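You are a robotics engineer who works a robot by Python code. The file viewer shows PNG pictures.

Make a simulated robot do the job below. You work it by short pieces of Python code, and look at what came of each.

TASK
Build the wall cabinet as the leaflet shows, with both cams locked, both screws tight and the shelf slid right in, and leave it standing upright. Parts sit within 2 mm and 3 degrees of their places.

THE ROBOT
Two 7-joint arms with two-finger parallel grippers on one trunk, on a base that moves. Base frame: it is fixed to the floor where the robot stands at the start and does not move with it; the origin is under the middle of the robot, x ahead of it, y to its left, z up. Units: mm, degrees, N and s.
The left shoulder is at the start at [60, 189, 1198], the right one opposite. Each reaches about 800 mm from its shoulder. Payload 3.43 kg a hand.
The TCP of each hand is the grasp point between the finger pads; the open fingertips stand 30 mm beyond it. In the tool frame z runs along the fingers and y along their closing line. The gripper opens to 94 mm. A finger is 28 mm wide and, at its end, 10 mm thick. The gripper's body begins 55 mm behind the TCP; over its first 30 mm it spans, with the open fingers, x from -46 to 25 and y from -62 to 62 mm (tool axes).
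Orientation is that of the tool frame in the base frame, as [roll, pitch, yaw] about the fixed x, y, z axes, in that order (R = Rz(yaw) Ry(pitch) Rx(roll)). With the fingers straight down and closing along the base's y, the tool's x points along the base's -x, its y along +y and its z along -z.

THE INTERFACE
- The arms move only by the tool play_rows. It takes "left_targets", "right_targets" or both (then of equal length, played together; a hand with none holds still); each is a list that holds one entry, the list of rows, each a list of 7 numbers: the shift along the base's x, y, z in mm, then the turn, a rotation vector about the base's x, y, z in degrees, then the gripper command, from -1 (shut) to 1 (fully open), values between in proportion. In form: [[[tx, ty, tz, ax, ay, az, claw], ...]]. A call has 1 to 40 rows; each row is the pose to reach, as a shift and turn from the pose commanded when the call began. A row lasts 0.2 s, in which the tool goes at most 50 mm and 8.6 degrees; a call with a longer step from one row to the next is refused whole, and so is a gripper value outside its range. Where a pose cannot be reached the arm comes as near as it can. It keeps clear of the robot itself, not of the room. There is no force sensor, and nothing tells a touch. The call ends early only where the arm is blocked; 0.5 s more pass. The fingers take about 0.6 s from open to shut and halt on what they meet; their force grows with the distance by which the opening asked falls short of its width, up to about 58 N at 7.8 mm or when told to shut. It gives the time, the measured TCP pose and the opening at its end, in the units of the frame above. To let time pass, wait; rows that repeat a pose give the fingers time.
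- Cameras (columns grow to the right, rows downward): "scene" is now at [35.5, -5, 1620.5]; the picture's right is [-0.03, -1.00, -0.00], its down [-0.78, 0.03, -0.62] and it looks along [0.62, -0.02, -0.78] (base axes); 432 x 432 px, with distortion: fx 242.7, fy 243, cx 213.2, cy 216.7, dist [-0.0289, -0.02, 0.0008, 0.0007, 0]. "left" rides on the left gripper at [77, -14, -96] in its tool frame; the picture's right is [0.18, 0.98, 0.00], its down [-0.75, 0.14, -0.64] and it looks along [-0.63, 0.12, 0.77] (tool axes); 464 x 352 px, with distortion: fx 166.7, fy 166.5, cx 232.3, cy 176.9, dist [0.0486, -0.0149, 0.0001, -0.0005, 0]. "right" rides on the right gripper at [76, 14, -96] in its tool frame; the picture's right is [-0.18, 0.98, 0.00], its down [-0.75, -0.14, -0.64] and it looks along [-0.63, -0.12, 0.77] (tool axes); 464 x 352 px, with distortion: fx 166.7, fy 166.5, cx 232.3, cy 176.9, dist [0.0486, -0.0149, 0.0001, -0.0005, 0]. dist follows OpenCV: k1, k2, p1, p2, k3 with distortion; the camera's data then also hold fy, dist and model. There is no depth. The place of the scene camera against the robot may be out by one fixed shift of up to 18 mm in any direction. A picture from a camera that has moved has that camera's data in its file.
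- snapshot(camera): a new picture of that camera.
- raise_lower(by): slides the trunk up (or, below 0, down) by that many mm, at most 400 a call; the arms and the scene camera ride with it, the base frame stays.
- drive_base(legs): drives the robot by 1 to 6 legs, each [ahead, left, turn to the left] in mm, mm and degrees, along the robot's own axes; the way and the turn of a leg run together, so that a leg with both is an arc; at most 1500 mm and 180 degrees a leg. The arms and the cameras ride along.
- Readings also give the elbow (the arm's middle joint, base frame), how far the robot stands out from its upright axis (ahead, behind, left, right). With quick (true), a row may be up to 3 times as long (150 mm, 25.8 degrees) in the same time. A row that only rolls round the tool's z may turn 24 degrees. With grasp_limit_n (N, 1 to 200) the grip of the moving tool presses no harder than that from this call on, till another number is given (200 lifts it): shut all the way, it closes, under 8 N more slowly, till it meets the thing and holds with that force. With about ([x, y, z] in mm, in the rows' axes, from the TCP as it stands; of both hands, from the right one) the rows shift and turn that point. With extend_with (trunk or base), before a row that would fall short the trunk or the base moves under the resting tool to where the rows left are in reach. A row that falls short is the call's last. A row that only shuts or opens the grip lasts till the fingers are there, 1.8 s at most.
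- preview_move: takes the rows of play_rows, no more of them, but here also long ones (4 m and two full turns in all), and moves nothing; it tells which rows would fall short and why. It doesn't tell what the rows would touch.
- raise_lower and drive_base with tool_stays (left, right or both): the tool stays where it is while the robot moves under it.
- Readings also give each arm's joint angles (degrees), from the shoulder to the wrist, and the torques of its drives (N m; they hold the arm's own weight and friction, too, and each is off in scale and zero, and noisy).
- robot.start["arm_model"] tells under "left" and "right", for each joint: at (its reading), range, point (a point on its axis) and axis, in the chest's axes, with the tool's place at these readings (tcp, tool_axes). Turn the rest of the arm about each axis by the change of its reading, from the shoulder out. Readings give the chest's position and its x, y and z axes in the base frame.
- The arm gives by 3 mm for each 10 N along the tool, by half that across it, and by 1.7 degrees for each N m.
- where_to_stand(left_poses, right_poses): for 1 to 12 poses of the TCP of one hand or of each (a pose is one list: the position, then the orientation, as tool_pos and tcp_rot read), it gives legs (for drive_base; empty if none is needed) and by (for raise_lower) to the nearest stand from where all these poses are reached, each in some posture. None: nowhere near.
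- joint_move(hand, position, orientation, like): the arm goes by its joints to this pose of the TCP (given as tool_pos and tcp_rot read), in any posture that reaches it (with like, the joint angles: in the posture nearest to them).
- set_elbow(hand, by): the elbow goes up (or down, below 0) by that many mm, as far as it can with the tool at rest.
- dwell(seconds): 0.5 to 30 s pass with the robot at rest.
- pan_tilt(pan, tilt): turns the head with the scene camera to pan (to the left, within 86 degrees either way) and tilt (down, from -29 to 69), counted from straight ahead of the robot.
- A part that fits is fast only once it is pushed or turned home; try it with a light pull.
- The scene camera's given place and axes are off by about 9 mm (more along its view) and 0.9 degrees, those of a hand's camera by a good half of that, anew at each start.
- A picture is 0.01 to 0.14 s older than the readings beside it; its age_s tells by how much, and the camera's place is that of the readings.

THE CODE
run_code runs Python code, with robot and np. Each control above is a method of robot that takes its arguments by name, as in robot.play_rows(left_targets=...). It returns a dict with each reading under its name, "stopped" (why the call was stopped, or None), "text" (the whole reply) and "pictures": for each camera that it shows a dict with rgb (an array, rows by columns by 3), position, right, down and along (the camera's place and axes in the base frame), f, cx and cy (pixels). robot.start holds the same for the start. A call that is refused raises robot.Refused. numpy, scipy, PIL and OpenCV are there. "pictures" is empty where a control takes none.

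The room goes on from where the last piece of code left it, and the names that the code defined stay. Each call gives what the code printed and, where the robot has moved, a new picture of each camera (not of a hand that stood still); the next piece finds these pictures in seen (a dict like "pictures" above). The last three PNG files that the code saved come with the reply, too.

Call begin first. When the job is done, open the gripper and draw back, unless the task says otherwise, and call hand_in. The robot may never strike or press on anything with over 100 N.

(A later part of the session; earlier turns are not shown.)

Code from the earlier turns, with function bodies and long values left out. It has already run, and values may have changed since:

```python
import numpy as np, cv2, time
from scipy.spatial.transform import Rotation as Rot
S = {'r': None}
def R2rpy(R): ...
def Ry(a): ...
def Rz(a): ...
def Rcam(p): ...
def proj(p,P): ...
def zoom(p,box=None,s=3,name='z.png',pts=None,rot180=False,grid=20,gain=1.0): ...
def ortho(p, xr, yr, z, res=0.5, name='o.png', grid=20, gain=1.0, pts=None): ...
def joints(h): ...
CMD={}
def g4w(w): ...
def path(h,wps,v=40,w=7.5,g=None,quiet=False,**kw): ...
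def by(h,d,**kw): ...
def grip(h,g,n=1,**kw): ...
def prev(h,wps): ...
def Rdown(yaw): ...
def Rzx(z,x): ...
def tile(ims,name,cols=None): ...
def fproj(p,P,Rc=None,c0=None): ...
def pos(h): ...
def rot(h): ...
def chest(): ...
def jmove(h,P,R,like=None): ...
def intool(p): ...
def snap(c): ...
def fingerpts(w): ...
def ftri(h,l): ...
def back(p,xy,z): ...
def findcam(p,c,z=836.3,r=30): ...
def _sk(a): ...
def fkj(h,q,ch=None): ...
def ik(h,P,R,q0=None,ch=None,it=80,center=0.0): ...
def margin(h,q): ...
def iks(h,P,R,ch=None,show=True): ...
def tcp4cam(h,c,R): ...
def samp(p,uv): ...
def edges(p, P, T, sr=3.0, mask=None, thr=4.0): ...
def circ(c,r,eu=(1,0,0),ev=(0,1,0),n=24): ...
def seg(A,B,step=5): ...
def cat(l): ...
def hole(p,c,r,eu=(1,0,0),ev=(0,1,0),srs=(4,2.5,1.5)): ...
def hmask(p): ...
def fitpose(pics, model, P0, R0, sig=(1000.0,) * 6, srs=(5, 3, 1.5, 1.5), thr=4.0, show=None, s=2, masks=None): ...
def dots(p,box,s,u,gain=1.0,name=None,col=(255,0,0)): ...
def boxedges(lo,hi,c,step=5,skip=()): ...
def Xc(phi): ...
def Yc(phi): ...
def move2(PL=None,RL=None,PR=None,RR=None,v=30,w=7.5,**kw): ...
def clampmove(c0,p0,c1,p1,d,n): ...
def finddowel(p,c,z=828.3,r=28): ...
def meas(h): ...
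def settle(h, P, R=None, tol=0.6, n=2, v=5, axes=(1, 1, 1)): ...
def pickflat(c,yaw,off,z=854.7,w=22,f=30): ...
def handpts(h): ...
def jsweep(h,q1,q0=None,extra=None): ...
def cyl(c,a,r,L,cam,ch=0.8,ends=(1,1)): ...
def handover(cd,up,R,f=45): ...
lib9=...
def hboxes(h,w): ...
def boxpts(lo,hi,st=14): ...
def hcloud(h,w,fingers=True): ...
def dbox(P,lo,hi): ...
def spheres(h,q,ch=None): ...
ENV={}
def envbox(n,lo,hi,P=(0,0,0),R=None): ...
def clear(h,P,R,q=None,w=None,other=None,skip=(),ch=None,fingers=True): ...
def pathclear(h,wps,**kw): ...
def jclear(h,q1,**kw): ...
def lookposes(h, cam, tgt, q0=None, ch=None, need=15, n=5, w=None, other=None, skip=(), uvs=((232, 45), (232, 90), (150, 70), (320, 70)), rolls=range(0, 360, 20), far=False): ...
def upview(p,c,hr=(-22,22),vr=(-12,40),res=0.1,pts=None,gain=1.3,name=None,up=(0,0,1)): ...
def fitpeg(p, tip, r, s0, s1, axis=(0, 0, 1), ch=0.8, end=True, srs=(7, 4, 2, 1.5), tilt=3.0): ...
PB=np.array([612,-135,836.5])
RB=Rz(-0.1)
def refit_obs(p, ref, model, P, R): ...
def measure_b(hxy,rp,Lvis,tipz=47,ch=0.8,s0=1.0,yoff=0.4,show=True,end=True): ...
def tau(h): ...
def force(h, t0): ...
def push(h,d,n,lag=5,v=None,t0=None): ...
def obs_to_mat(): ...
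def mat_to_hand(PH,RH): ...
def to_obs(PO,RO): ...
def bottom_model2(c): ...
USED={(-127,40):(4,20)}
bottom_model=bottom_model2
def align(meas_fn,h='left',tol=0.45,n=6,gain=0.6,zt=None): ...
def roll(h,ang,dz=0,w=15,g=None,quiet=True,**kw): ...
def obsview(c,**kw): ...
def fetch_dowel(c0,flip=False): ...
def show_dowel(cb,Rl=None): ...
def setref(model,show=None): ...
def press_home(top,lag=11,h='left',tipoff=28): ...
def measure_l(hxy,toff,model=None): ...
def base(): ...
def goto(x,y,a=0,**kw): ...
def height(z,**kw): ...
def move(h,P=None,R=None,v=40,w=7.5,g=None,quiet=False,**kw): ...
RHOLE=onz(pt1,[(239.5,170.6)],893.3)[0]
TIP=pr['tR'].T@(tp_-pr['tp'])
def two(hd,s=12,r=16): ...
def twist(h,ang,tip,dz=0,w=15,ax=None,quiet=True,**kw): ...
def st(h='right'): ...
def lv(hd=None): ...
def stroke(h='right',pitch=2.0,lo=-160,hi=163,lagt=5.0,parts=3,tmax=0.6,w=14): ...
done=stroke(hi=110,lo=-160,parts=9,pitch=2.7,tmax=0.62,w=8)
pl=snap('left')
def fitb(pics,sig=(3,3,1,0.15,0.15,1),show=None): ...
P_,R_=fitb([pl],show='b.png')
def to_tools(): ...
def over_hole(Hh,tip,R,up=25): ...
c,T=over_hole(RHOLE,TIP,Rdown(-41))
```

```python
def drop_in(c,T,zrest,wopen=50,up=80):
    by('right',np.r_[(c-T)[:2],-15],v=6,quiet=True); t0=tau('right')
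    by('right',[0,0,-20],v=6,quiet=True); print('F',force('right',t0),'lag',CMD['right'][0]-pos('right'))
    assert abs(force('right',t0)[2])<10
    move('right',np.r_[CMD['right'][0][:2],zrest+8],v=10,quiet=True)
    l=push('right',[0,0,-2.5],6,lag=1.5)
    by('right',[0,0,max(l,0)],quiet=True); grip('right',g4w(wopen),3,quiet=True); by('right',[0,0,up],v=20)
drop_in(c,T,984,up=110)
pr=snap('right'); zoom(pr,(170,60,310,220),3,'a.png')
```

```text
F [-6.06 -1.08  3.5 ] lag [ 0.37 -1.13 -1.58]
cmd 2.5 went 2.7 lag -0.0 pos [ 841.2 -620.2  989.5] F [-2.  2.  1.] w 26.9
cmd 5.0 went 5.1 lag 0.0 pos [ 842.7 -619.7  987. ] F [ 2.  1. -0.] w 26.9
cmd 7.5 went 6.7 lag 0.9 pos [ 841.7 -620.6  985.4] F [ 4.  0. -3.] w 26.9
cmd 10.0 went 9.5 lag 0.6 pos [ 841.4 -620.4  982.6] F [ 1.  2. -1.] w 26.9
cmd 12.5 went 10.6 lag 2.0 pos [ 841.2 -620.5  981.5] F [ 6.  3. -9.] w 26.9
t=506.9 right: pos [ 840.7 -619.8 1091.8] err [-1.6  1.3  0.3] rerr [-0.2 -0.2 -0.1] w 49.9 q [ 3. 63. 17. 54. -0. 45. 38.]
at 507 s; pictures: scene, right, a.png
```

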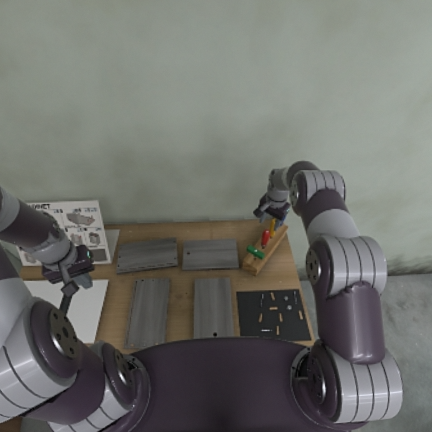

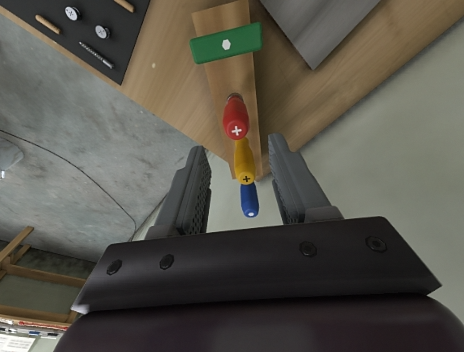

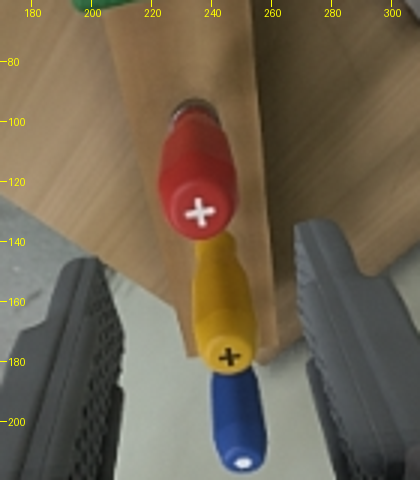

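```python
move('right',[680,-560,1150],Rdown(0),quiet=True)
goto(175,-300); height(1300)
move('left',[330,130,1180],Rdown(150))
pb_=snap('left')
move('right',[330,-730,1180],Rdown(-150))
pb2=snap('right')
tile([ortho(pb_,(-1200,500),(-1200,800),0,3.5,None,200),ortho(pb2,(-1200,500),(-1200,800),0,3.5,None,200)],'a.png')
```

```text
base [ 173.5 -300.    -0.3] None [] L [ 480.   33. 1247.] R [ 593. -453. 1151.]
chest [ 176. -298. 1301.] None [] L [ 482.   31. 1148.] R [ 596. -456. 1053.]
t=516.3 left: pos [ 330.5  130.6 1181.3] err [0.5 0.6 1.3] rerr [-0.2 -0.2  0.2] w 0.3 q [ 69.  -1.  22. 128.   1.  32.  81.] 
t=521.7 right: pos [ 329.2 -729.7 1180.5] err [-0.8  0.3  0.5] rerr [-0.1  0.  -0.1] w 49.9 q [ 68.  -6.  31. 122.  -0.  33.  82.]
at 522 s; pictures: scene, right, left, a.png
```

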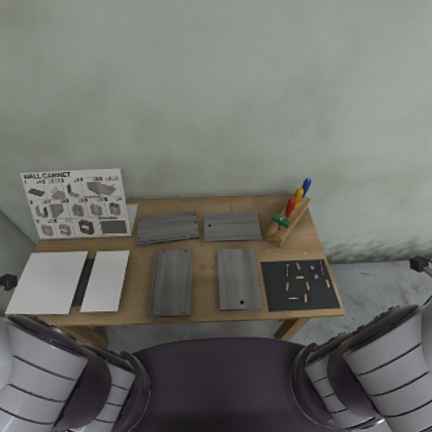

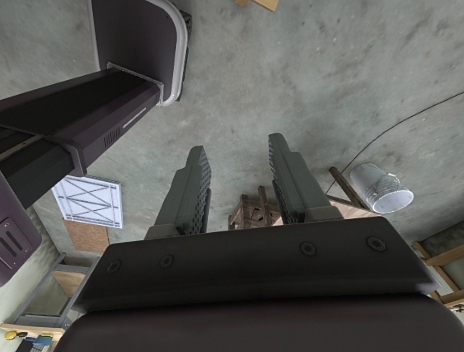

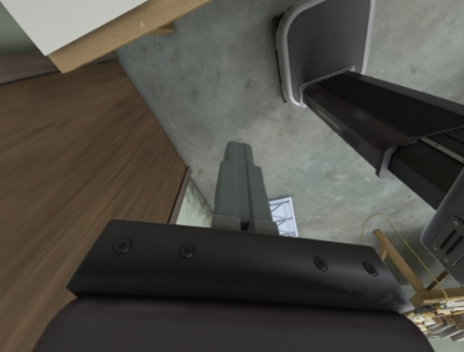

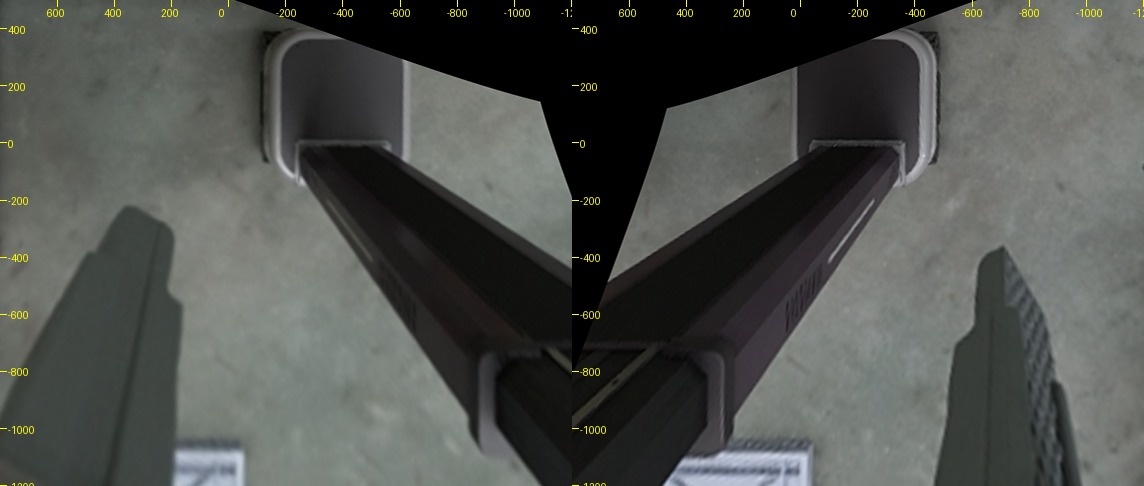

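```python
def side_model(sg,step=5,ends=True,zr=(0,250)):
    def m(c):
        l=boxedges((-8,-75,0),(8,75,250),c,step)
        if c[0]*sg>12: l.append(circ((8*sg,-5,24),7.5,(0,1,0),(0,0,1),20))
        if ends:
            for z,ok in((0,c[2]<-25),(250,c[2]>275)):
                if ok:
                    for Y,r in((-50,4),(-5,4 if z==0 else 2.5),(40,4)): l.append(circ((0,Y,z),r,n=12))
        P,T=cat(l); k=(P[:,2]>=zr[0])&(P[:,2]<=zr[1]); return P[k],T[k]
    return m
move('left',[430,60,1150],Rdown(20),quiet=True)
move('right',[560,-560,1100],Rdown(0),quiet=True,g=g4w(80))
height(1220)
move('right',[745,-395,905],Rdown(0))
p=snap('right')
PS,RS,info=fitpose([p],side_model(-1),[488,-394.5,828.5],Ry(90),(9,9,0.7,0.1,0.1,3),show='a.png'); print(PS,R2rpy(RS@Ry(-90)),info)
```

```text
chest [ 176. -298. 1223.] None [] L [ 431.   62. 1065.] R [ 559. -561. 1015.]
t=535.0 right: pos [ 745.5 -394.3  904.3] err [ 0.5  0.7 -0.7] rerr [ 0.   0.3 -0.1] w 80.2 q [-10.  64.  17.  54.   0.  44.  10.] 
[ 485.43 -391.58  829.81] [-0.   -0.09 -0.71] {'n': 61, 'inl': 61, 'med': 0.09, 'sd': array([0.12, 0.41, 0.33, 0.1 , 0.09, 0.11])}
at 535 s; pictures: scene, right, left, a.png
```

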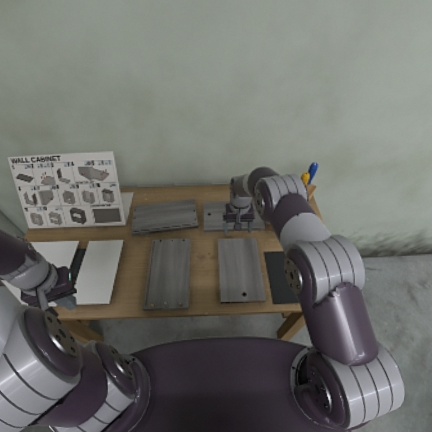

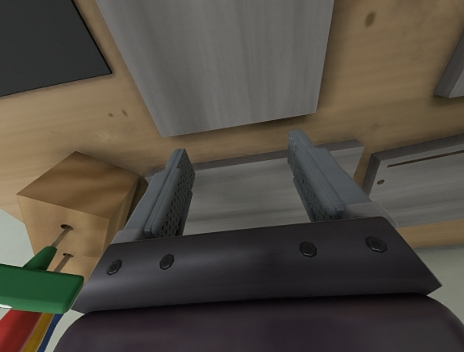

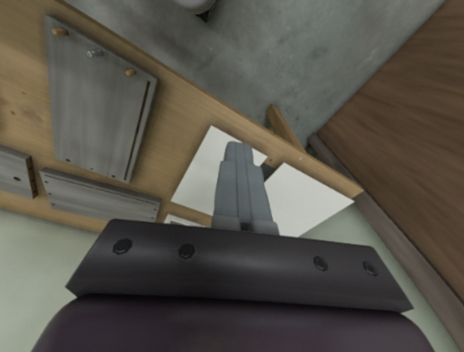

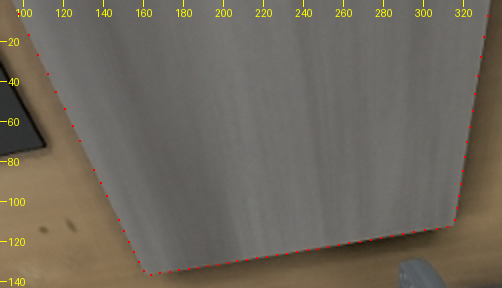

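```python
move('right',[759,-394.5,880],v=15,quiet=True); move('right',[759,-394.5,855],v=6)
move('right',[649,-394.5,855],v=7)
by('right',[8,0,0],quiet=True); by('right',[0,0,70],quiet=True)
move('right',[470,-395,960],Rdown(0))
p=snap('right')
PS,RS,info=fitpose([p],side_model(-1),[385,-394.5,828.5],Ry(90),(9,9,0.7,0.1,0.1,3),show='a.png'); print(PS,R2rpy(RS@Ry(-90)),info)
envbox('sideL',(-8,-75,0),(8,75,250),PS,RS)
c,C=chest()
for bx,bz in((-100,1100),(-150,1150)):
  for xs in (1,-1):
    print(bx,bz,xs); iks('right',PS+[22,0,0],Rzx([1,0,0],[0,xs,0]),(np.array([bx,-230,bz]),C))
```

```text
t=537.3 right: pos [ 760.  -394.   854.8] err [ 1.   0.5 -0.2] rerr [-0.1 -0.1 -0.1] w 80.2 q [-10.  77.  13.  44.  -0.  46.  10.] 
t=540.8 right: pos [ 648.9 -393.1  854.5] err [-0.1  1.4 -0.5] rerr [-0.1 -0.2 -0.1] w 80.2 q [-13.  53.  32.  72.  -0.  22.  13.] 
t=543.7 right: pos [ 471.7 -393.5  959.4] err [ 1.7  1.5 -0.6] rerr [-0.1 -0.2 -0.1] w 80.2 q [-22.  13.  46. 115.  -2.   6.  24.] 
[ 387.29 -394.4   829.69] [-0.01  0.1  -0.04] {'n': 127, 'inl': 118, 'med': 0.22, 'sd': array([0.06, 0.11, 0.26, 0.1 , 0.07, 0.06])}
-100 1100 1
   [ -6.  45.  76.  63.   6. -94.  90.] margin 19 zmin 830
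-100 1100 -1
   [ -6.  45.  75.  64.   6. -94. -89.] margin 20 zmin 830
-150 1150 1
   [ -5.  61.  72.  41.   5. -84.  90.] margin 23 zmin 830
   [ -5.  71.  45.  68.   5. -93.  90.] margin 22 zmin 830
-150 1150 -1
   [ -5.  61.  70.  43.   5. -84. -90.] margin 25 zmin 830
   [ -5.  71.  44.  68.   5. -94. -90.] margin 21 zmin 830
at 544 s; pictures: scene, right, a.png
```

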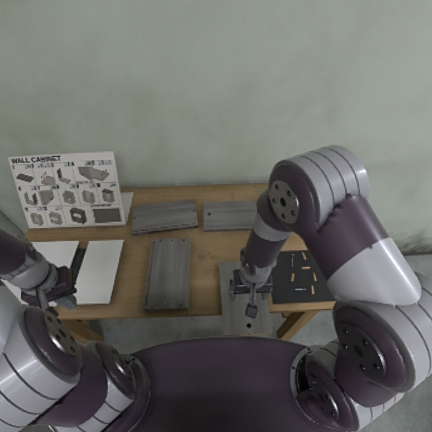

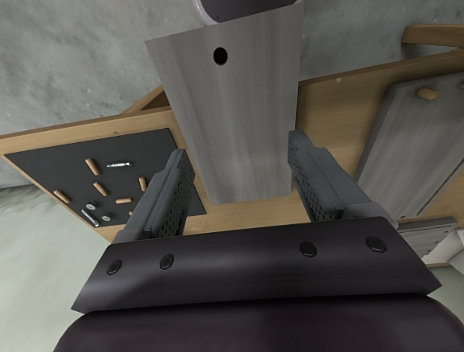

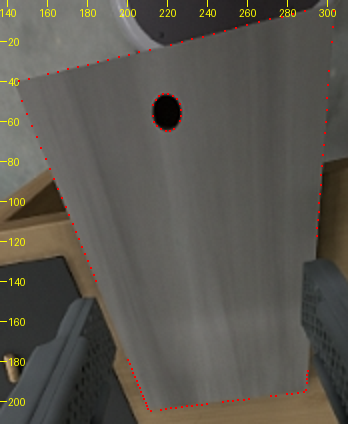

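```python
move('right',[500,-420,1080],Rdown(0),quiet=True)
move('left',[460,20,1100],Rdown(10),quiet=True)
goto(-110,-230); height(1120)
Rf=Rzx([1,0,0],[0,1,0]); 
ZH=960.; XH=300.
RhR=Rz(90)@Rf; PhR=np.array([XH,-230-103,ZH]); RhL=Rzx([0,-1,0],[-1,0,0]); PhL=np.array([XH,-230+103,ZH])
print('R hand');iks('right',PhR,RhR); print('L hand');iks('left',PhL,RhL)
print('L fwd');iks('left',[400,-41,1000],Rzx([1,0,0],[0,-1,0])); print('L down');iks('left',[300,-41,1100],Rdown(90))
q=ik('right',np.array([340,-400,900.]),Rf,[0,40,60,80,0,-90,90])[0]; print(q,jclear('right',q))
```

```text
base [-112.6 -227.2    0.1] None [] L [ 174.   91. 1100.] R [ 215. -352. 1077.]
chest [-112. -229. 1124.] None [] L [170.  90. 999.] R [ 214. -352.  976.]
R hand
   [  19.   55.   20.   95. -109.  -93.   99.] margin 22 zmin 960
   [  19.   43.   46.   76. -108.  -95.  105.] margin 20 zmin 960
L hand
   [  18.   55.   20.   95. -108.  -93.   99.] margin 22 zmin 960
   [  18.   42.   46.   76. -108.  -95.  105.] margin 20 zmin 960
L fwd
   [ -0.  11.  72.  93.   0. -85.  90.] margin 23 zmin 1000
L down
   none
[  -5.28   36.8    71.67   88.6     5.48 -107.01   91.68] (-1.8, 'sideL')
at 551 s; pictures: scene, right, left
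```

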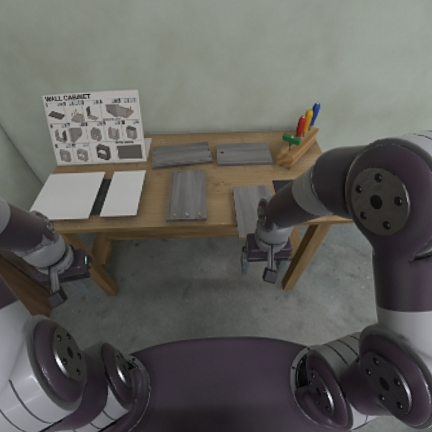

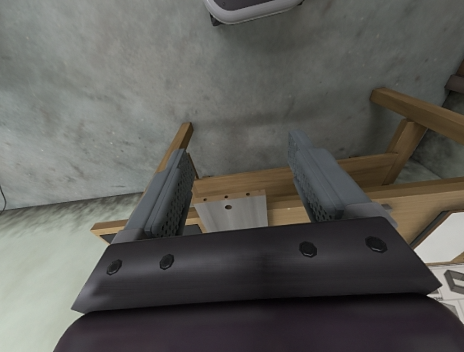

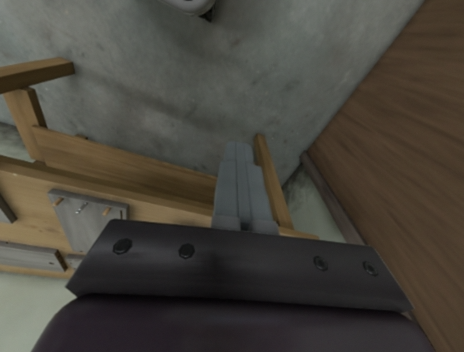

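```python
q=ik('right',np.array([370,-400,990.]),Rf,[0,20,60,90,0,-90,90])[0]; print(q,jclear('right',q))
assert jclear('right',q)[0]>30
jmove('right',[370,-400,990.],Rf,q)
wps=[([335,-395,920],None),([335,-394.5,829],None)]; print(pathclear('right',wps,w=60))
path('right',wps,g=g4w(60),v=25)
p=snap('right')
PS,RS,info=fitpose([p],side_model(-1),PS,RS,(3,3,3,0.1,0.1,1),show='a.png'); print(PS,R2rpy(RS@Ry(-90)),info,p['tp'])
```

```text
[ -4.52  15.46  67.67 101.18   4.5  -94.32  90.42] (51.2, 'sideL')
t=553.3 right: pos [ 370.2 -399.7  991. ] err [0.2 0.3 1. ] rerr [-0.1  0.2 -0.1] w 80.2 q [ -5.  13.  69. 101.   5. -93.  90.] 
((22.3, 'sideL'), 'ikerr', 0.0, 'margin', 9, array([  -7.,   51.,   77.,   69.,    7., -106.,   92.]))
t=555.4 right: pos [ 334.9 -393.   826.7] err [-0.1  1.5 -2.3] rerr [-0.1  0.1 -0. ] w 59.7 q [  -8.   49.   80.   67.    8. -106.   92.] 
[ 385.2  -393.17  827.88] [ 0.    0.1  -0.19] {'n': 95, 'inl': 93, 'med': 0.13, 'sd': array([0.45, 0.18, 0.06, 0.06, 0.1 , 0.37])} [ 334.58 -393.84  826.48]
at 555 s; pictures: scene, right, a.png
```

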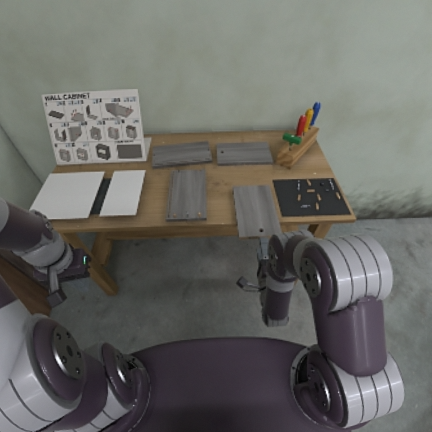

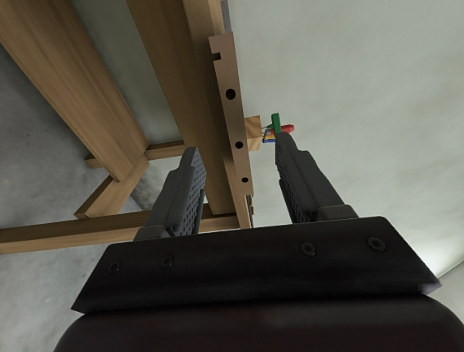

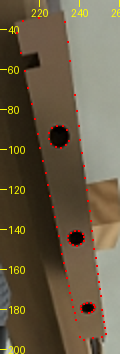

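```python
move('right',[411,-393.5,829],v=12,quiet=True); print(settle('right',[411,-393.5,828]))
grip('right',-1,grasp_limit_n=200)
by('right',[0,0,15],v=4,quiet=True); by('right',[0,0,35],v=10)
p=snap('right'); HOLD={}
def inhand(h,p,model,P,R,sig=(2,2,2,1,1,1),show=None,srs=(6,4,2.5,1.5)):
    P2,R2,info=fitpose([p],model,P,R,sig,show=show,srs=srs); t=p['tR'].T@(P2-p['tp']); M=p['tR'].T@R2
    print('in hand',t,'rot dev',np.degrees(Rot.from_matrix(R2@R.T).as_rotvec()),info['n'],info['inl'],info['med']); return t,M
HOLD['right']=inhand('right',p,side_model(-1),PS+[0,0,p['tp'][2]-828],RS,show='a.png')
del ENV['sideL']
```

```text
[ 0.2   0.18 -0.33]
t=559.1 right: pos [ 411.  -392.7  827.4] err [-0.4  0.6 -0.5] rerr [-0.2 -0.2 -0.2] w 20.0 q [ -6.  53.  70.  60.   6. -94.  90.] 
t=561.5 right: pos [ 409.9 -394.6  876.9] err [-1.5 -1.3 -1. ] rerr [-0.2  0.5 -0.1] w 20.0 q [ -6.  40.  72.  71.   6. -92.  90.] 
in hand [ -0.1    0.11 -25.86] rot dev [-0.06 -0.1   0.31] 35 34 0.12
at 561 s; pictures: scene, right, a.png
```

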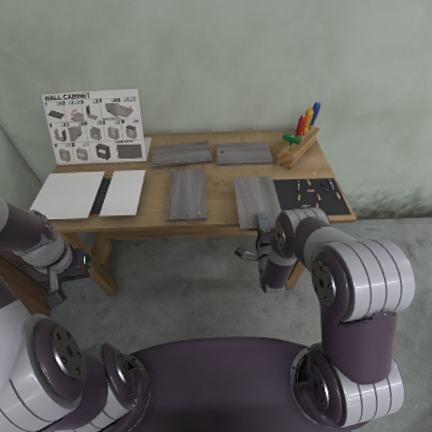

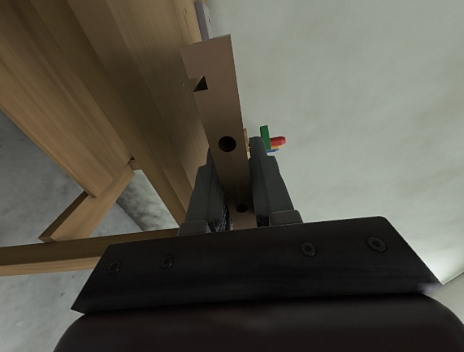

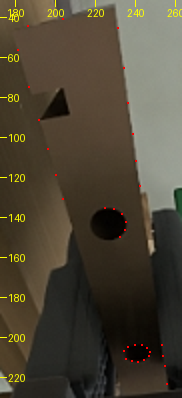

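```python
RfL=Rzx([1,0,0],[0,-1,0])
q=ik('left',np.array([380,40,1000.]),RfL,[0,10,70,90,0,-85,90])[0]; print(q,jclear('left',q))
jmove('left',[380,40,1000.],RfL,q)
wl=[(PhL+[0,110,0],RhL)]; print(pathclear('left',wl,w=60)); path('left',wl,g=g4w(60))
wr=[([380,-394,ZH],None),(PhR+[0,-20,0],RhR),(PhR,RhR)]; print(pathclear('right',wr)); path('right',wr,v=25,w=5)
pl=snap('left'); pr=snap('right'); t,M=HOLD['right']
P_,R_,info=fitpose([pl],side_model(-1),pr['tp']+pr['tR']@t,pr['tR']@M,(4,4,4,1,1,1),srs=(8,5,3,1.5),show='a.png',s=3); print(P_+R_@[0,0,250],np.degrees(Rot.from_matrix(R_@(RhR@M).T).as_rotvec()),info)
```

```text
[ 19.5    8.4   73.02  94.44 -19.5  -86.15  91.3 ] (131.2, 'white')
t=563.9 left: pos [ 379.7   40.6 1000.6] err [-0.3  0.6  0.6] rerr [0.1 0.4 0.1] w 0.3 q [ 20.  20.  48. 114. -19. -92.  89.] 
((134.0, 'table'), 'ikerr', 0.0, 'margin', 13, array([  33.,   48.,   32.,   77., -121., -102.,  109.]))
t=567.5 left: pos [301.2 -16.  960.2] err [1.2 1.  0.2] rerr [-0.1  0.2  0.1] w 60.1 q [  33.   49.   31.   77. -121. -102.  109.] 
((58.1, 'table'), 'ikerr', 0.0, 'margin', 17, array([  19.,   32.,   58.,   70., -108.,  -97.,  110.]))
t=572.7 right: pos [ 300.8 -333.1  958.2] err [ 0.8 -0.1 -1.8] rerr [-0.3 -0.5 -0. ] w 20.0 q [  19.   32.   56.   71. -108.  -96.  109.] 
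[ 299.32 -107.29  955.66] [-1.21 -0.78 -0.03] {'n': 205, 'inl': 185, 'med': 0.14, 'sd': array([0.18, 0.4 , 0.18, 0.05, 0.1 , 0.05])}
at 573 s; pictures: scene, right, left, a.png
```

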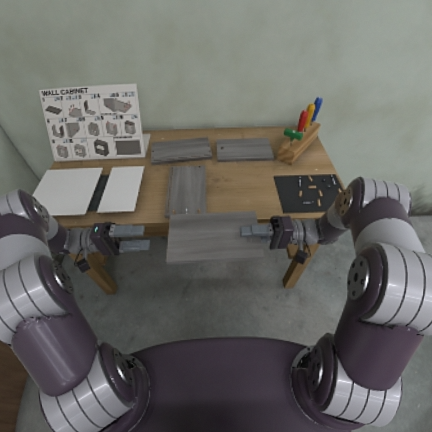

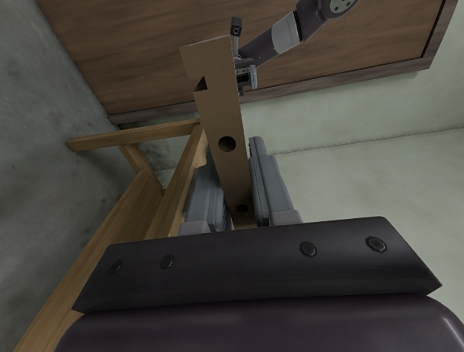

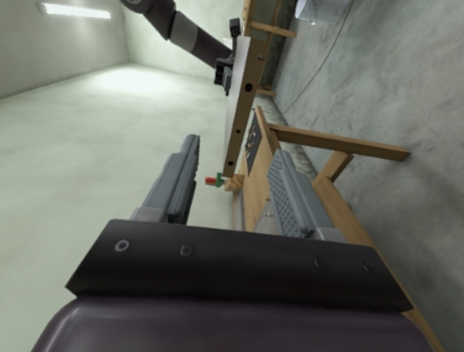

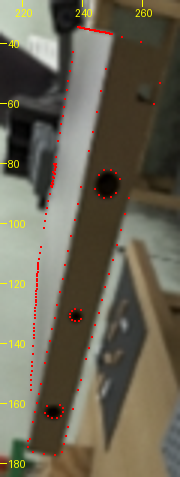

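```python
Rg=Rzx(-R_[:,2],R_[:,1]); Pg=P_+R_@[0,0,250-26]
move('left',Pg-Rg[:,2]*70,Rg,v=20,quiet=True); move('left',Pg,Rg,v=12,quiet=True); print(settle('left',Pg))
grip('left',-1,grasp_limit_n=200)
grip('right',g4w(60),4,quiet=True); by('right',[0,-110,0],v=20)
pr=snap('right'); pl=snap('left')
Pp=pl['tp']+pl['tR']@[0,0,224]; Rp=pl['tR']@Rg.T@R_
P2,R2,info=fitpose([pr,pl],side_model(-1),Pp,Rp,(3,3,3,1,1,1),srs=(7,4,2,1.5),show='a.png')
HOLD['left']=(pl['tR'].T@(P2-pl['tp']),pl['tR'].T@R2); print(HOLD['left'],info)
```

```text
[-0.44 -0.03 -0.32]
t=578.2 left: pos [ 299.7 -133.2  955.2] err [ 0.3 -0.6 -0.2] rerr [-0.1  0.2 -0.2] w 20.1 q [  18.   43.   37.   87. -107.  -95.  102.] 
t=581.4 right: pos [ 300.2 -443.4  961.2] err [ 0.2 -0.4  1.2] rerr [0.  0.1 0. ] w 59.9 q [  33.   41.   49.   63. -120. -105.  114.] 
(array([  0.38,  -0.13, 224.24]), array([[ 0.01,  1.  , -0.01],
       [ 1.  , -0.01,  0.  ],
       [ 0.  , -0.01, -1.  ]])) {'n': 290, 'inl': 182, 'med': 0.36, 'sd': array([0.09, 0.25, 0.07, 0.03, 0.07, 0.03])}
at 581 s; pictures: scene, right, left, a.png
```

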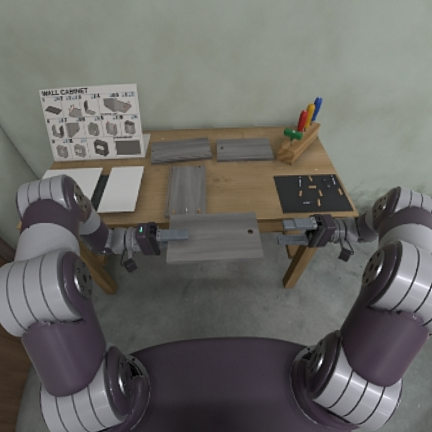

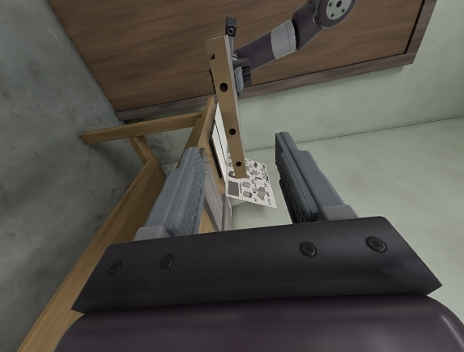

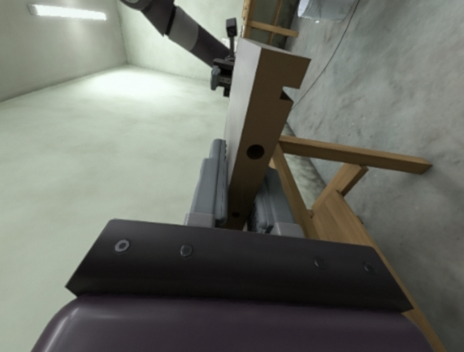

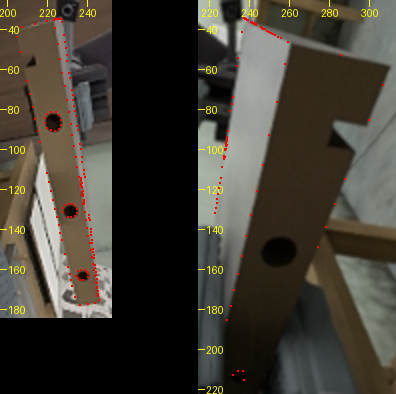

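```python
lib9=lib9.replace("X=hcloud(h,w,fingers)@R.T+P; out={}","X=hcloud(h,w,fingers); out={}\n    if h in HELD: X=np.r_[X,heldpts(h)]\n    X=X@R.T+P")
lib9=lib9.replace("        out['arm']=","        if o in HELD:\n            lo,hi=HELD[o]; t,M=HOLD[o]; out['held']=min(dbox((Xl-t)@M,lo,hi).min(),(dbox((Cl-t)@M,lo,hi)-r).min())\n        out['arm']=")
lib9=lib9.replace("ENV={}","""
def heldpts(h):
    lo,hi=HELD[h]; t,M=HOLD[h]; return boxpts(lo,hi,20)@M.T+t""")
open('lib9.py','w').write(lib9); exec(lib9)
SIDEBOX=(np.array([-8,-75,0.]),np.array([8,75,250.])); HELD={'left':SIDEBOX}
height(1300)
wl=[([330,-41,1160],RfL)]; print(pathclear('left',wl)); path('left',wl,v=25,w=5)
q=ik('left',np.array([290,-41,1190.]),Rdown(90),[0,10,20,115,0,40,90])[0]; print(q,jclear('left',q))
```

```text
chest [-108. -229. 1296.] None [] L [ 299. -134. 1155.] R [ 299. -443. 1162.]
((60.4, 'hand'), 'ikerr', 0.0, 'margin', 4, array([  -1.,   28.,   54.,  119.,    1., -111.,   90.]))
t=589.5 left: pos [ 331.1  -37.8 1159.7] err [ 1.1  3.2 -0.3] rerr [-0.5  0.3 -0.1] w 20.1 q [   1.   19.   59.  118.   -1. -105.   90.] 
[ -0.31   9.72  16.21 110.2   -0.06  43.78  90.39] (46.6, 'pins')
at 589 s; pictures: scene, right, left
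```

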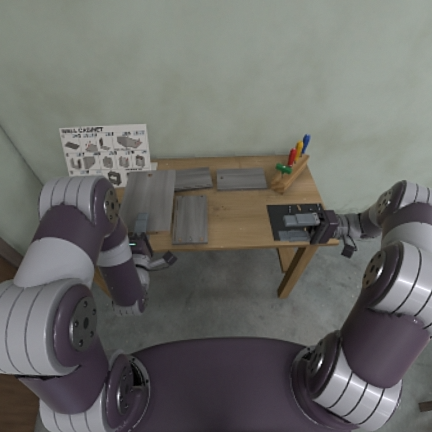

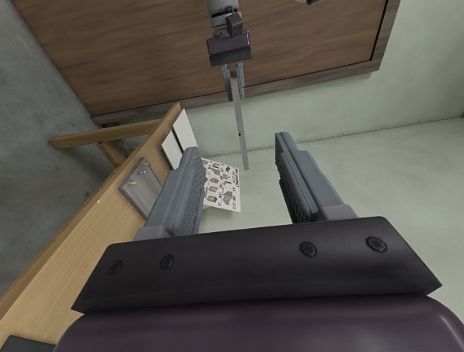

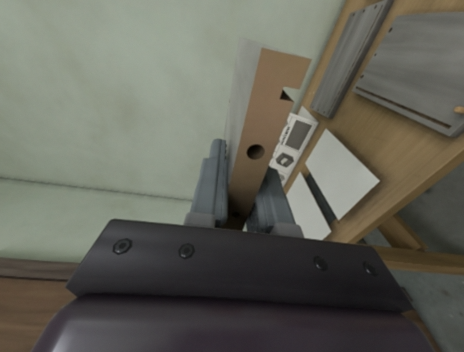

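```python
height(1350)
jmove('left',[290,-41,1240.],Rdown(90),[0,10,16,110,0,44,90])
move('left',None,Rdown(0),w=8,quiet=True); move('left',None,Rdown(-90),w=8)
pr=snap('right'); pl=snap('left'); t,M=HOLD['left']
P2,R2,info=fitpose([pr],side_model(-1),pl['tp']+pl['tR']@t,pl['tR']@M,(3,3,3,1,1,1),srs=(7,4,2,1.5)); print(P2,R2rpy(R2),info)
```

```text
chest [-109. -230. 1349.] None [] L [ 331.  -40. 1228.] R [ 301. -442. 1229.]
Traceback (most recent call last):
  File "code115", line 3, in <module>
    jmove('left',[290,-41,1240.],Rdown(90),[0,10,16,110,0,44,90])
    ~~~~~^^^^^^^^^^^^^^^^^^^^^^^^^^^^^^^^^^^^^^^^^^^^^^^^^^^^^^^^
Refused: it found no way there; nothing moved
at 591 s; pictures: scene, right, left
```

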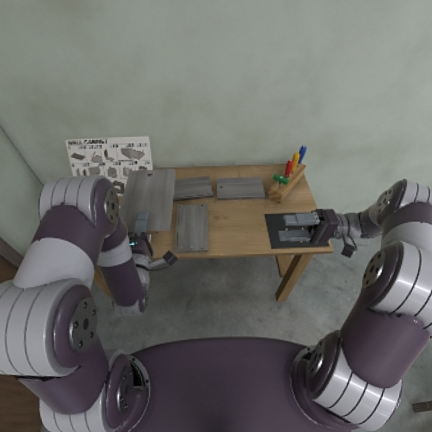

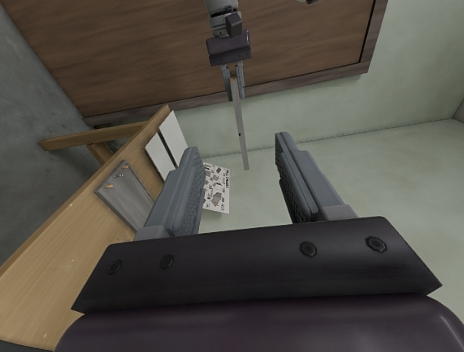

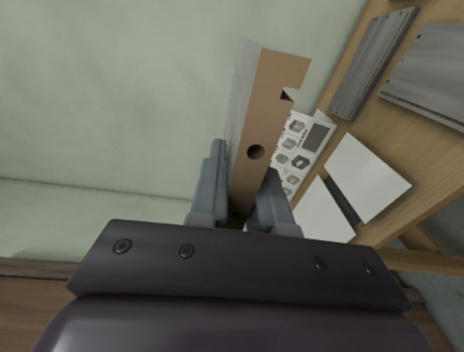

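```python
def jpath(h,q1,n=8,end=None):
    q0=joints(h); P0,R0,_,_=fkj(h,q0); dP=CMD[h][0]-P0
    w=[(lambda o:(o[0]+dP*(1-f),o[1]))(fkj(h,q0+(np.array(q1)-q0)*f)) for f in np.linspace(0,1,n+1)[1:]]
    if end is not None: w[-1]=end
    return w
Pe=np.array([290,-41,1240.]); q=ik('left',Pe,Rdown(90),[0,10,16,110,0,44,90])[0]
wl=jpath('left',q,10,(Pe,Rdown(90))); print([w[0].round() for w in wl]); print(jclear('left',q)); print(prev('left',wl))
```

```text
[array([ 352.,  -40., 1208.]), array([ 367.,  -40., 1192.]), array([ 377.,  -40., 1179.]), array([ 380.,  -40., 1171.]), array([ 377.,  -40., 1168.]), array([ 369.,  -40., 1170.]), array([ 356.,  -40., 1179.]), array([ 338.,  -41., 1193.]), array([ 316.,  -41., 1213.]), array([ 290.,  -41., 1240.])]
(104.0, 'pins')
every row is in reach
at 591 s; pictures: scene
```

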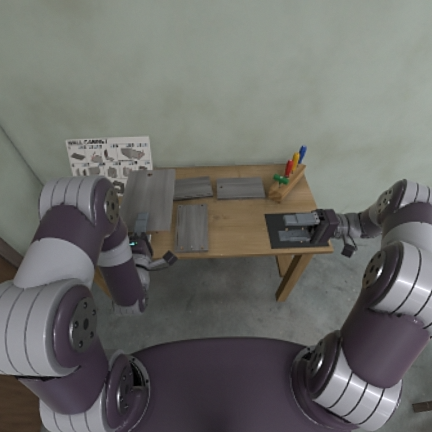

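```python
path('left',wl,v=25,w=5)
move('left',None,Rdown(0),w=8,quiet=True); move('left',None,Rdown(-90),w=8)
pr=snap('right'); pl=snap('left'); t,M=HOLD['left']
P2,R2,info=fitpose([pr],side_model(-1),pl['tp']+pl['tR']@t,pl['tR']@M,(3,3,3,1,1,1),srs=(7,4,2,1.5)); print(P2,R2rpy(R2),info)
```

```text
t=595.7 left: pos [ 289.4  -41.6 1241.6] err [-0.6 -0.6  1.6] rerr [ 0.3 -0.9  0.1] w 20.1 q [ -0.  14.  14. 114.  -0.  37.  91.] 
t=602.0 left: pos [ 289.9  -39.5 1241.3] err [-0.1  1.5  1.3] rerr [-0.6  0.4 -0.1] w 20.1 q [  1.  13.  16. 112.   1.  39. -92.] 
[ 288.05  -41.8  1016.29] [-0.05  0.17  0.06] {'n': 204, 'inl': 162, 'med': 0.15, 'sd': array([0.16, 1.09, 0.28, 0.3 , 0.08, 0.09])}
at 602 s; pictures: scene, left
```

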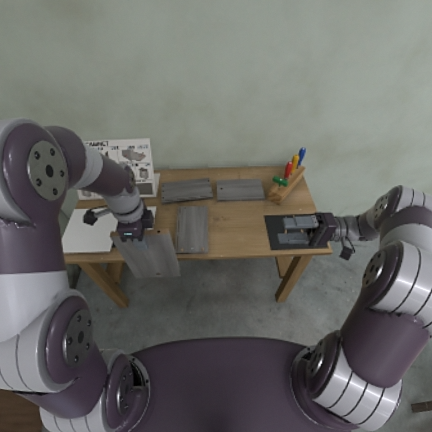

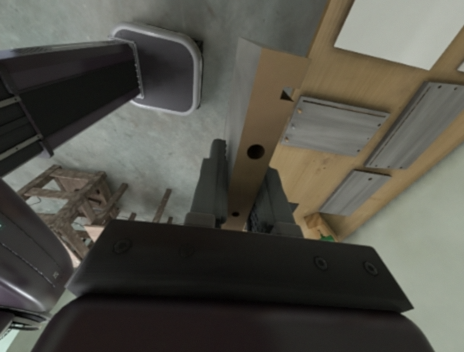

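```python
move('right',[250,-480,1180],None,quiet=True,g=g4w(8))
goto(50,-230); height(1260)
def put(h,P,R):
    t,M=HOLD[h]; Rt=R@M.T; return np.array(P,float)-Rt@t,Rt
PSL=PB+RB@[-127,0,0]
move('left',*put('left',PSL+[0,0,75],RB)); move('left',*put('left',PSL+[0,0,48],RB),v=10)
o=lookposes('right',np.array([375,-280,880.]),PSL+[0,-20,15],far=True,w=8,need=18,uvs=((232,60),(232,90),(170,80),(300,80)))
for k in range(2): print(pathclear('right',[(o[k][1]+[-30,-60,80],o[k][2]),(o[k][1],o[k][2])]))
```

```text
base [  47.6 -232.2   -0.1] None [] L [ 451.  -43. 1241.] R [ 411. -485. 1181.]
chest [  52. -231. 1260.] None [] L [ 450.  -44. 1139.] R [ 411. -486. 1080.]
t=608.1 left: pos [ 485.8 -131.6 1135.6] err [ 1.7  2.3 -0.1] rerr [ 0.   0.3 -0.1] w 20.1 q [-13.  20.  14. 103.   0.  42. -78.] 
t=609.2 left: pos [ 485.1 -132.3 1109.9] err [1.  1.6 1.2] rerr [ 0.1  0.3 -0.1] w 20.1 q [-13.  23.  16. 103.   0.  38. -78.] 
   35 [ 413. -174.  916.] z [ 0.38  0.85 -0.37] x [ 0.06 -0.42 -0.91] [-18.  47.  70.  72. -45. -75. -20.] (33.3, 'held') (170, 80)
   32 [ 400. -165.  899.] z [ 0.44  0.78 -0.45] x [ 0.31 -0.6  -0.74] [-26.  47.  71.  73. -32. -73. -41.] (47.6, 'held') (170, 80)
   30 [ 408. -169.  908.] z [ 0.69  0.68 -0.23] x [ 0.47 -0.67 -0.57] [-36.  55.  73.  68.  -9. -93. -57.] (34.2, 'held') (232, 60)
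   30 [ 390. -162.  878.] z [ 0.52  0.7  -0.49] x [ 0.51 -0.71 -0.48] [-34.  50.  72.  72. -18. -74. -61.] (55.3, 'pins') (170, 80)
   28 [ 396. -163.  889.] z [ 0.71  0.67 -0.21] x [ 0.62 -0.74 -0.27] [-41.  61.  74.  62.  -3. -95. -75.] (46.2, 'held') (232, 60)
((33.3, 'held'), 'ikerr', 0.0, 'margin', 1, array([-18.,  38.,  90.,  53., -47., -69., -14.]))
((48.0, 'held'), 'ikerr', 0.0, 'margin', 1, array([-26.,  37.,  90.,  57., -34., -67., -36.]))
at 609 s; pictures: scene, right, left
```

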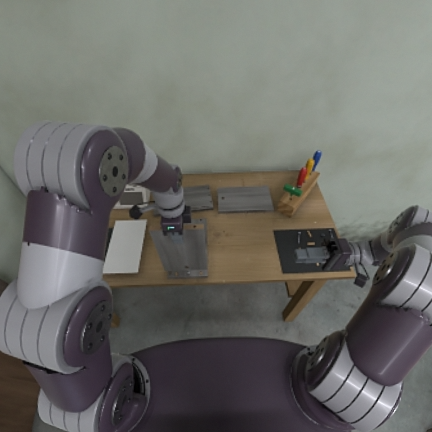

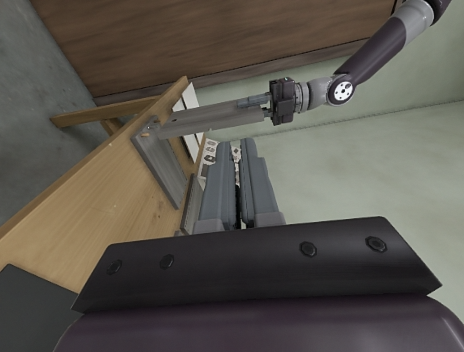

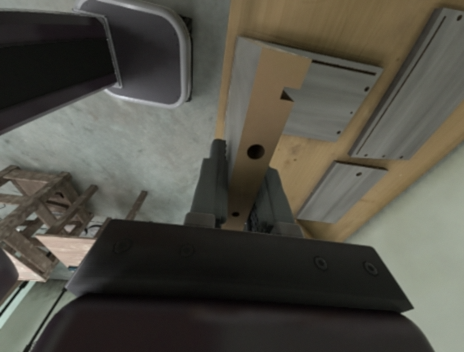

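```python
def held_pose(h):
    P,R=meas(h); t,M=HOLD[h]; return P+R@t,R@M
def boxmask(p,P,R,lo,hi,base=None,grow=2):
    m=hmask(p) if base is None else base.copy(); X=boxpts(np.array(lo,float),np.array(hi,float),15)@R.T+P
    c=(X-p['position'])@Rcam(p); k=(c[:,2]>10)&(np.hypot(c[:,0],c[:,1])<2.0*c[:,2]); u=fproj(p,X[k])
    if k.sum()>3:
        z=np.zeros_like(m); cv2.fillConvexPoly(z,cv2.convexHull(np.round(u).astype(np.int32)),255); m[cv2.dilate(z,np.ones((2*grow+1,)*2,np.uint8))>0]=0
    return m
def side_rel(sg,X,cam='right',hand='left',zr=(0,140),srs=(6,4,2.5,1.5),show=True):
    p=snap(cam); Ps,Rs=held_pose(hand)
    P2,R2,i2=fitpose([p],side_model(sg,3,zr=zr),Ps,Rs,(2,2,2,0.4,0.4,0.4),srs=srs)
    P1,R1,i1=fitpose([p],bottom_model,PB,RB,(2,2,1,0.1,0.1,0.5),srs=srs,masks=[boxmask(p,P2,R2,*SIDEBOX)])
    d=R1.T@(P2-P1)-[X,0,0]; r=np.degrees(Rot.from_matrix(R1.T@R2).as_rotvec())
    print('rel',d,'rot',r,'| side',i2['inl'],'/',i2['n'],i2['sd'][:3],'bottom',i1['inl'],'/',i1['n'],i1['sd'][:3],'| kin',RB.T@(Ps-PB)-[X,0,0])
    if show:
        M1=bottom_model(R1.T@(p['position']-P1))[0]; M1=M1[M1[:,0]*np.sign(X)>40]; M2=side_model(sg,3,zr=(0,60))(R2.T@(p['position']-P2))[0]
        c=P1+R1@[X,0,0]; upview(p,c,hr=(-85,85),vr=(-35,85),res=0.2,pts=np.r_[M1@R1.T+P1,M2@R2.T+P2],name='a.png' if show is True else show)
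    S['p']=p; S['fit']=(P1,R1,P2,R2); return d,r
o=lookposes('right',np.array([470,-320,885.]),PSL+[0,-50,20],w=8,need=16,uvs=((232,45),(232,70),(232,90)),rolls=range(0,360,10),n=2,q0=np.array([-20,40,70,80,-50,-75,-90.]))
wp=[(o[0][1]+[-30,-60,80],o[0][2]),(o[0][1],o[0][2])]; c_=pathclear('right',wp); print(c_); assert c_[0][0]>14
path('right',wp,v=30)
d,r=side_rel(-1,-127)
```

```text
47 [ 421. -212.  878.] z [ 0.24  0.94 -0.24] x [ 0.96 -0.26 -0.08] [ -3.  68.  56.  62. -71. -78. -92.] (30.6, 'table') (232, 70)
   46 [ 410. -218.  878.] z [ 0.15  0.97 -0.21] x [ 0.99 -0.16 -0.05] [ -1.  70.  55.  60. -79. -79. -92.] (31.8, 'table') (232, 45)
((30.6, 'table'), 'ikerr', 0.0, 'margin', 1, array([ -3.,  59.,  83.,  34., -73., -75., -81.]))
t=615.7 right: pos [ 418.9 -209.5  878.9] err [-1.8  2.6  0.9] rerr [0.2 0.1 0.2] w 7.0 q [ -4.  61.  76.  42. -72. -76. -84.] 
rel [ -2.67 -11.18  48.93] rot [ 0.15 -0.16 -0.02] | side 55 / 62 [0.52 0.47 0.47] bottom 34 / 73 [0.13 1.19 0.55] | kin [ 0.04  2.08 48.08]
at 616 s; pictures: scene, right, a.png
```

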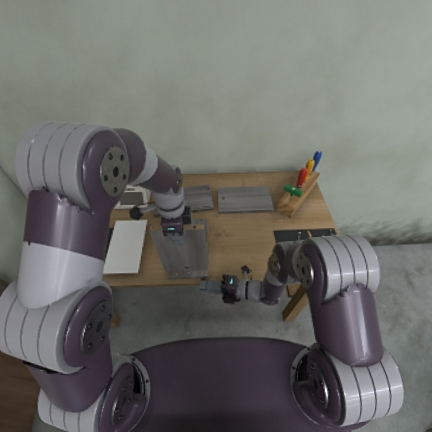

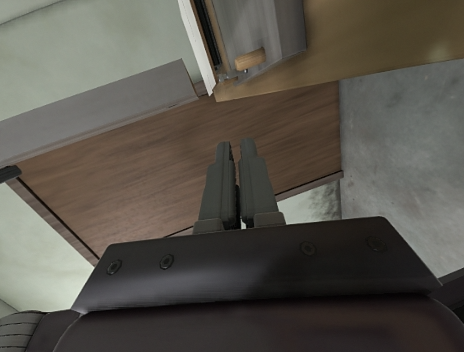

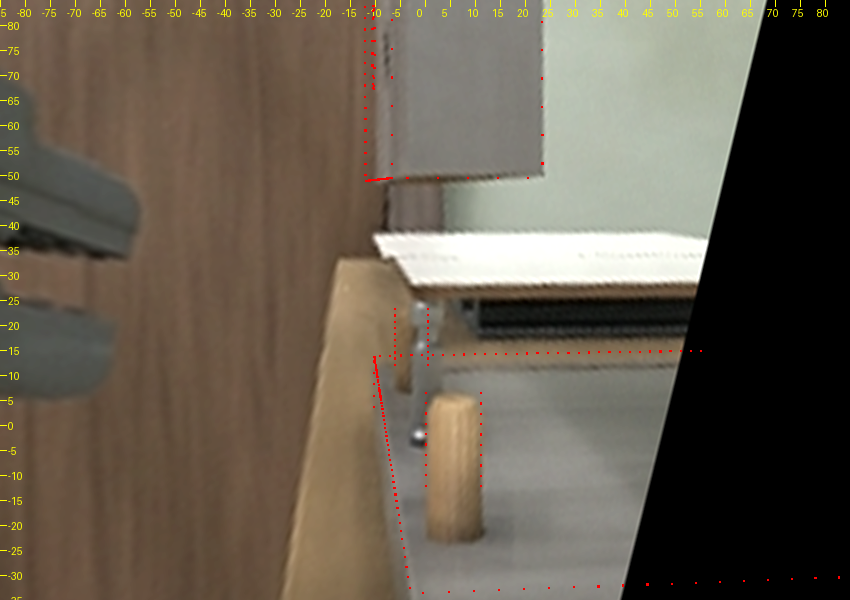

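```python
lib13 = r'''
def coarse(p,model,P,R,rng=(4,4,1.5),step=(0.75,0.75,0.75),mask=None,axes=None):
    M,T=model(R.T@(p['position']-P)) if callable(model) else model
    X=M@R.T+P; uv=fproj(p,X); t=fproj(p,X+T@R.T*0.1)-uv; t/=np.linalg.norm(t,axis=1)[:,None]+1e-12; n=np.c_[-t[:,1],t[:,0]]
    mask=hmask(p) if mask is None else mask; H,W=p['rgb'].shape[:2]
    ok=(uv[:,0]>6)&(uv[:,0]<W-7)&(uv[:,1]>6)&(uv[:,1]<H-7)&((X-p['position'])@Rcam(p)[:,2]>5)
    if mask is not None: ii=np.clip(np.round(uv).astype(int),0,[W-1,H-1]); ok&=mask[ii[:,1],ii[:,0]]>0
    X,uv,n=X[ok],uv[ok],n[ok]; s=np.arange(-16,16.01,0.25); v=samp(p,uv[:,None,:]+s[None,:,None]*n[:,None,:])
    g=np.linalg.norm(v[:,4:]-v[:,:-4],axis=2); g=g/(g+12); s=s[2:-2]; A=np.eye(3) if axes is None else axes
    J=np.stack([((fproj(p,X+A[:,k]*0.5)-uv)*n).sum(1)*2 for k in range(3)],1)
    G=np.stack(np.meshgrid(*[np.arange(-r,r+1e-6,st) for r,st in zip(rng,step)],indexing='ij'),-1).reshape(-1,3)
    idx=np.clip(np.round((G@J.T-s[0])/0.25).astype(int),0,len(s)-1); sc=g[np.arange(len(X))[None],idx].mean(1)-0.002*((G/np.maximum(rng,1e-3))**2).sum(1)
    return P+A@G[np.argmax(sc)]
def fit2(p,model,P,R,sig,rng=(4,4,1.5),mask=None,**kw):
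    P1=coarse(p,model,P,R,rng,mask=mask); return fitpose([p],model,P1,R,sig,srs=(2.5,1.5,1.25),masks=None if mask is None else [mask],**kw)
def bottom_model(c):
    l=boxedges((-135,-75,-16),(135,75,0),c,step=3,skip=((2,0),))
    for X in (-127,127):
        for Y,r in ((-50,4),(-5,2.4),(40,4)):
            if (X,Y) not in USED: l.append(circ((X,Y,0),r,n=16))
    l+=[seg((-124,63,0),(124,63,0),5),seg((-124,67,0),(124,67,0),5)]
    for (X,Y),(r,H) in USED.items():
        if r==4: l.append(cyl((X,Y,H/2),(0,0,1),4,H,c,1.0,(0,1)))
        else: l.append(cyl((X,Y,10.5),(0,0,1),3.25,16,c,0,(0,0)))
    return cat(l)
def side_rel(sg,X,cam='right',hand='left',zr=(0,140),show=True,P_=None):
    p=snap(cam); Ps,Rs=held_pose(hand)
    P2,R2,i2=fit2(p,side_model(sg,3,zr=zr),Ps,Rs,(1.5,1.5,1.5,0.3,0.3,0.3),(3.75,3.75,3))
    P1,R1,i1=fit2(p,bottom_model,PB,RB,(1.5,1.5,0.7,0.1,0.1,0.3),(3.75,3.75,1.5),boxmask(p,P2,R2,*SIDEBOX))
    d=R1.T@(P2-P1)-[X,0,0]; r=np.degrees(Rot.from_matrix(R1.T@R2).as_rotvec())
    print('rel',d,'rot',r,'| side',i2['inl'],'/',i2['n'],i2['sd'][:3],'bottom',i1['inl'],'/',i1['n'],P1-PB,'| kin',RB.T@(Ps-PB)-[X,0,0])
    if show:
        M1=bottom_model(R1.T@(p['position']-P1))[0]; M1=M1[M1[:,0]*np.sign(X)>40]; M2=side_model(sg,3,zr=(0,60))(R2.T@(p['position']-P2))[0]
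        c=P1+R1@[X,0,0]; upview(p,c,hr=(-85,95),vr=(-45,85),res=0.22,pts=np.r_[M1@R1.T+P1,M2@R2.T+P2],name='a.png' if show is True else show,gain=1.2)
    S['p']=p; S['fit']=(P1,R1,P2,R2); return d,r
'''
open('lib13.py','w').write(lib13); exec(lib13)
d,r=side_rel(-1,-127,show='b.png')
o=lookposes('right',np.array([375,-255,900.]),PSL+[0,-25,20],w=8,need=18,uvs=((232,60),(232,80)),rolls=range(0,360,10),n=2)
wp=[(CMD['right'][0]+[-50,0,10],None),(o[0][1],o[0][2])]; c_=pathclear('right',wp); print(c_); assert c_[0][0]>14
path('right',wp,v=30)
d,r=side_rel(-1,-127)
```

```text
rel [-0.08 -1.38 52.08] rot [-0.26 -0.08 -0.48] | side 153 / 164 [0.09 0.43 0.08] bottom 115 / 148 [ 0.05 -0.56 -1.84] | kin [ 0.04  2.08 48.08]
   40 [ 411. -142.  895.] z [ 0.77  0.55 -0.32] x [ 0.51 -0.84 -0.21] [-50.  56.  68.  69.  13. -84. -74.] (31.2, 'held') (232, 60)
   40 [ 406. -141.  884.] z [ 0.78  0.55 -0.31] x [ 0.56 -0.83 -0.05] [-51.  59.  68.  66.  15. -85. -83.] (36.1, 'held') (232, 60)
((31.3, 'held'), 'ikerr', 0.0, 'margin', 7, array([-50.,  48.,  85.,  53.,  14., -77., -75.]))
t=617.8 right: pos [ 410.4 -139.1  895.2] err [-0.6  2.8  0.4] rerr [ 0.2 -0.2  0.3] w 7.0 q [-50.  50.  81.  56.  14. -79. -75.] 
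rel [-0.04  1.16 51.29] rot [-0.33  0.09 -0.22] | side 106 / 111 [0.24 0.16 0.08] bottom 171 / 217 [-2.01 -2.08 -0.52] | kin [ 0.01  2.58 47.39]
at 618 s; pictures: scene, right, b.png, a.png
```

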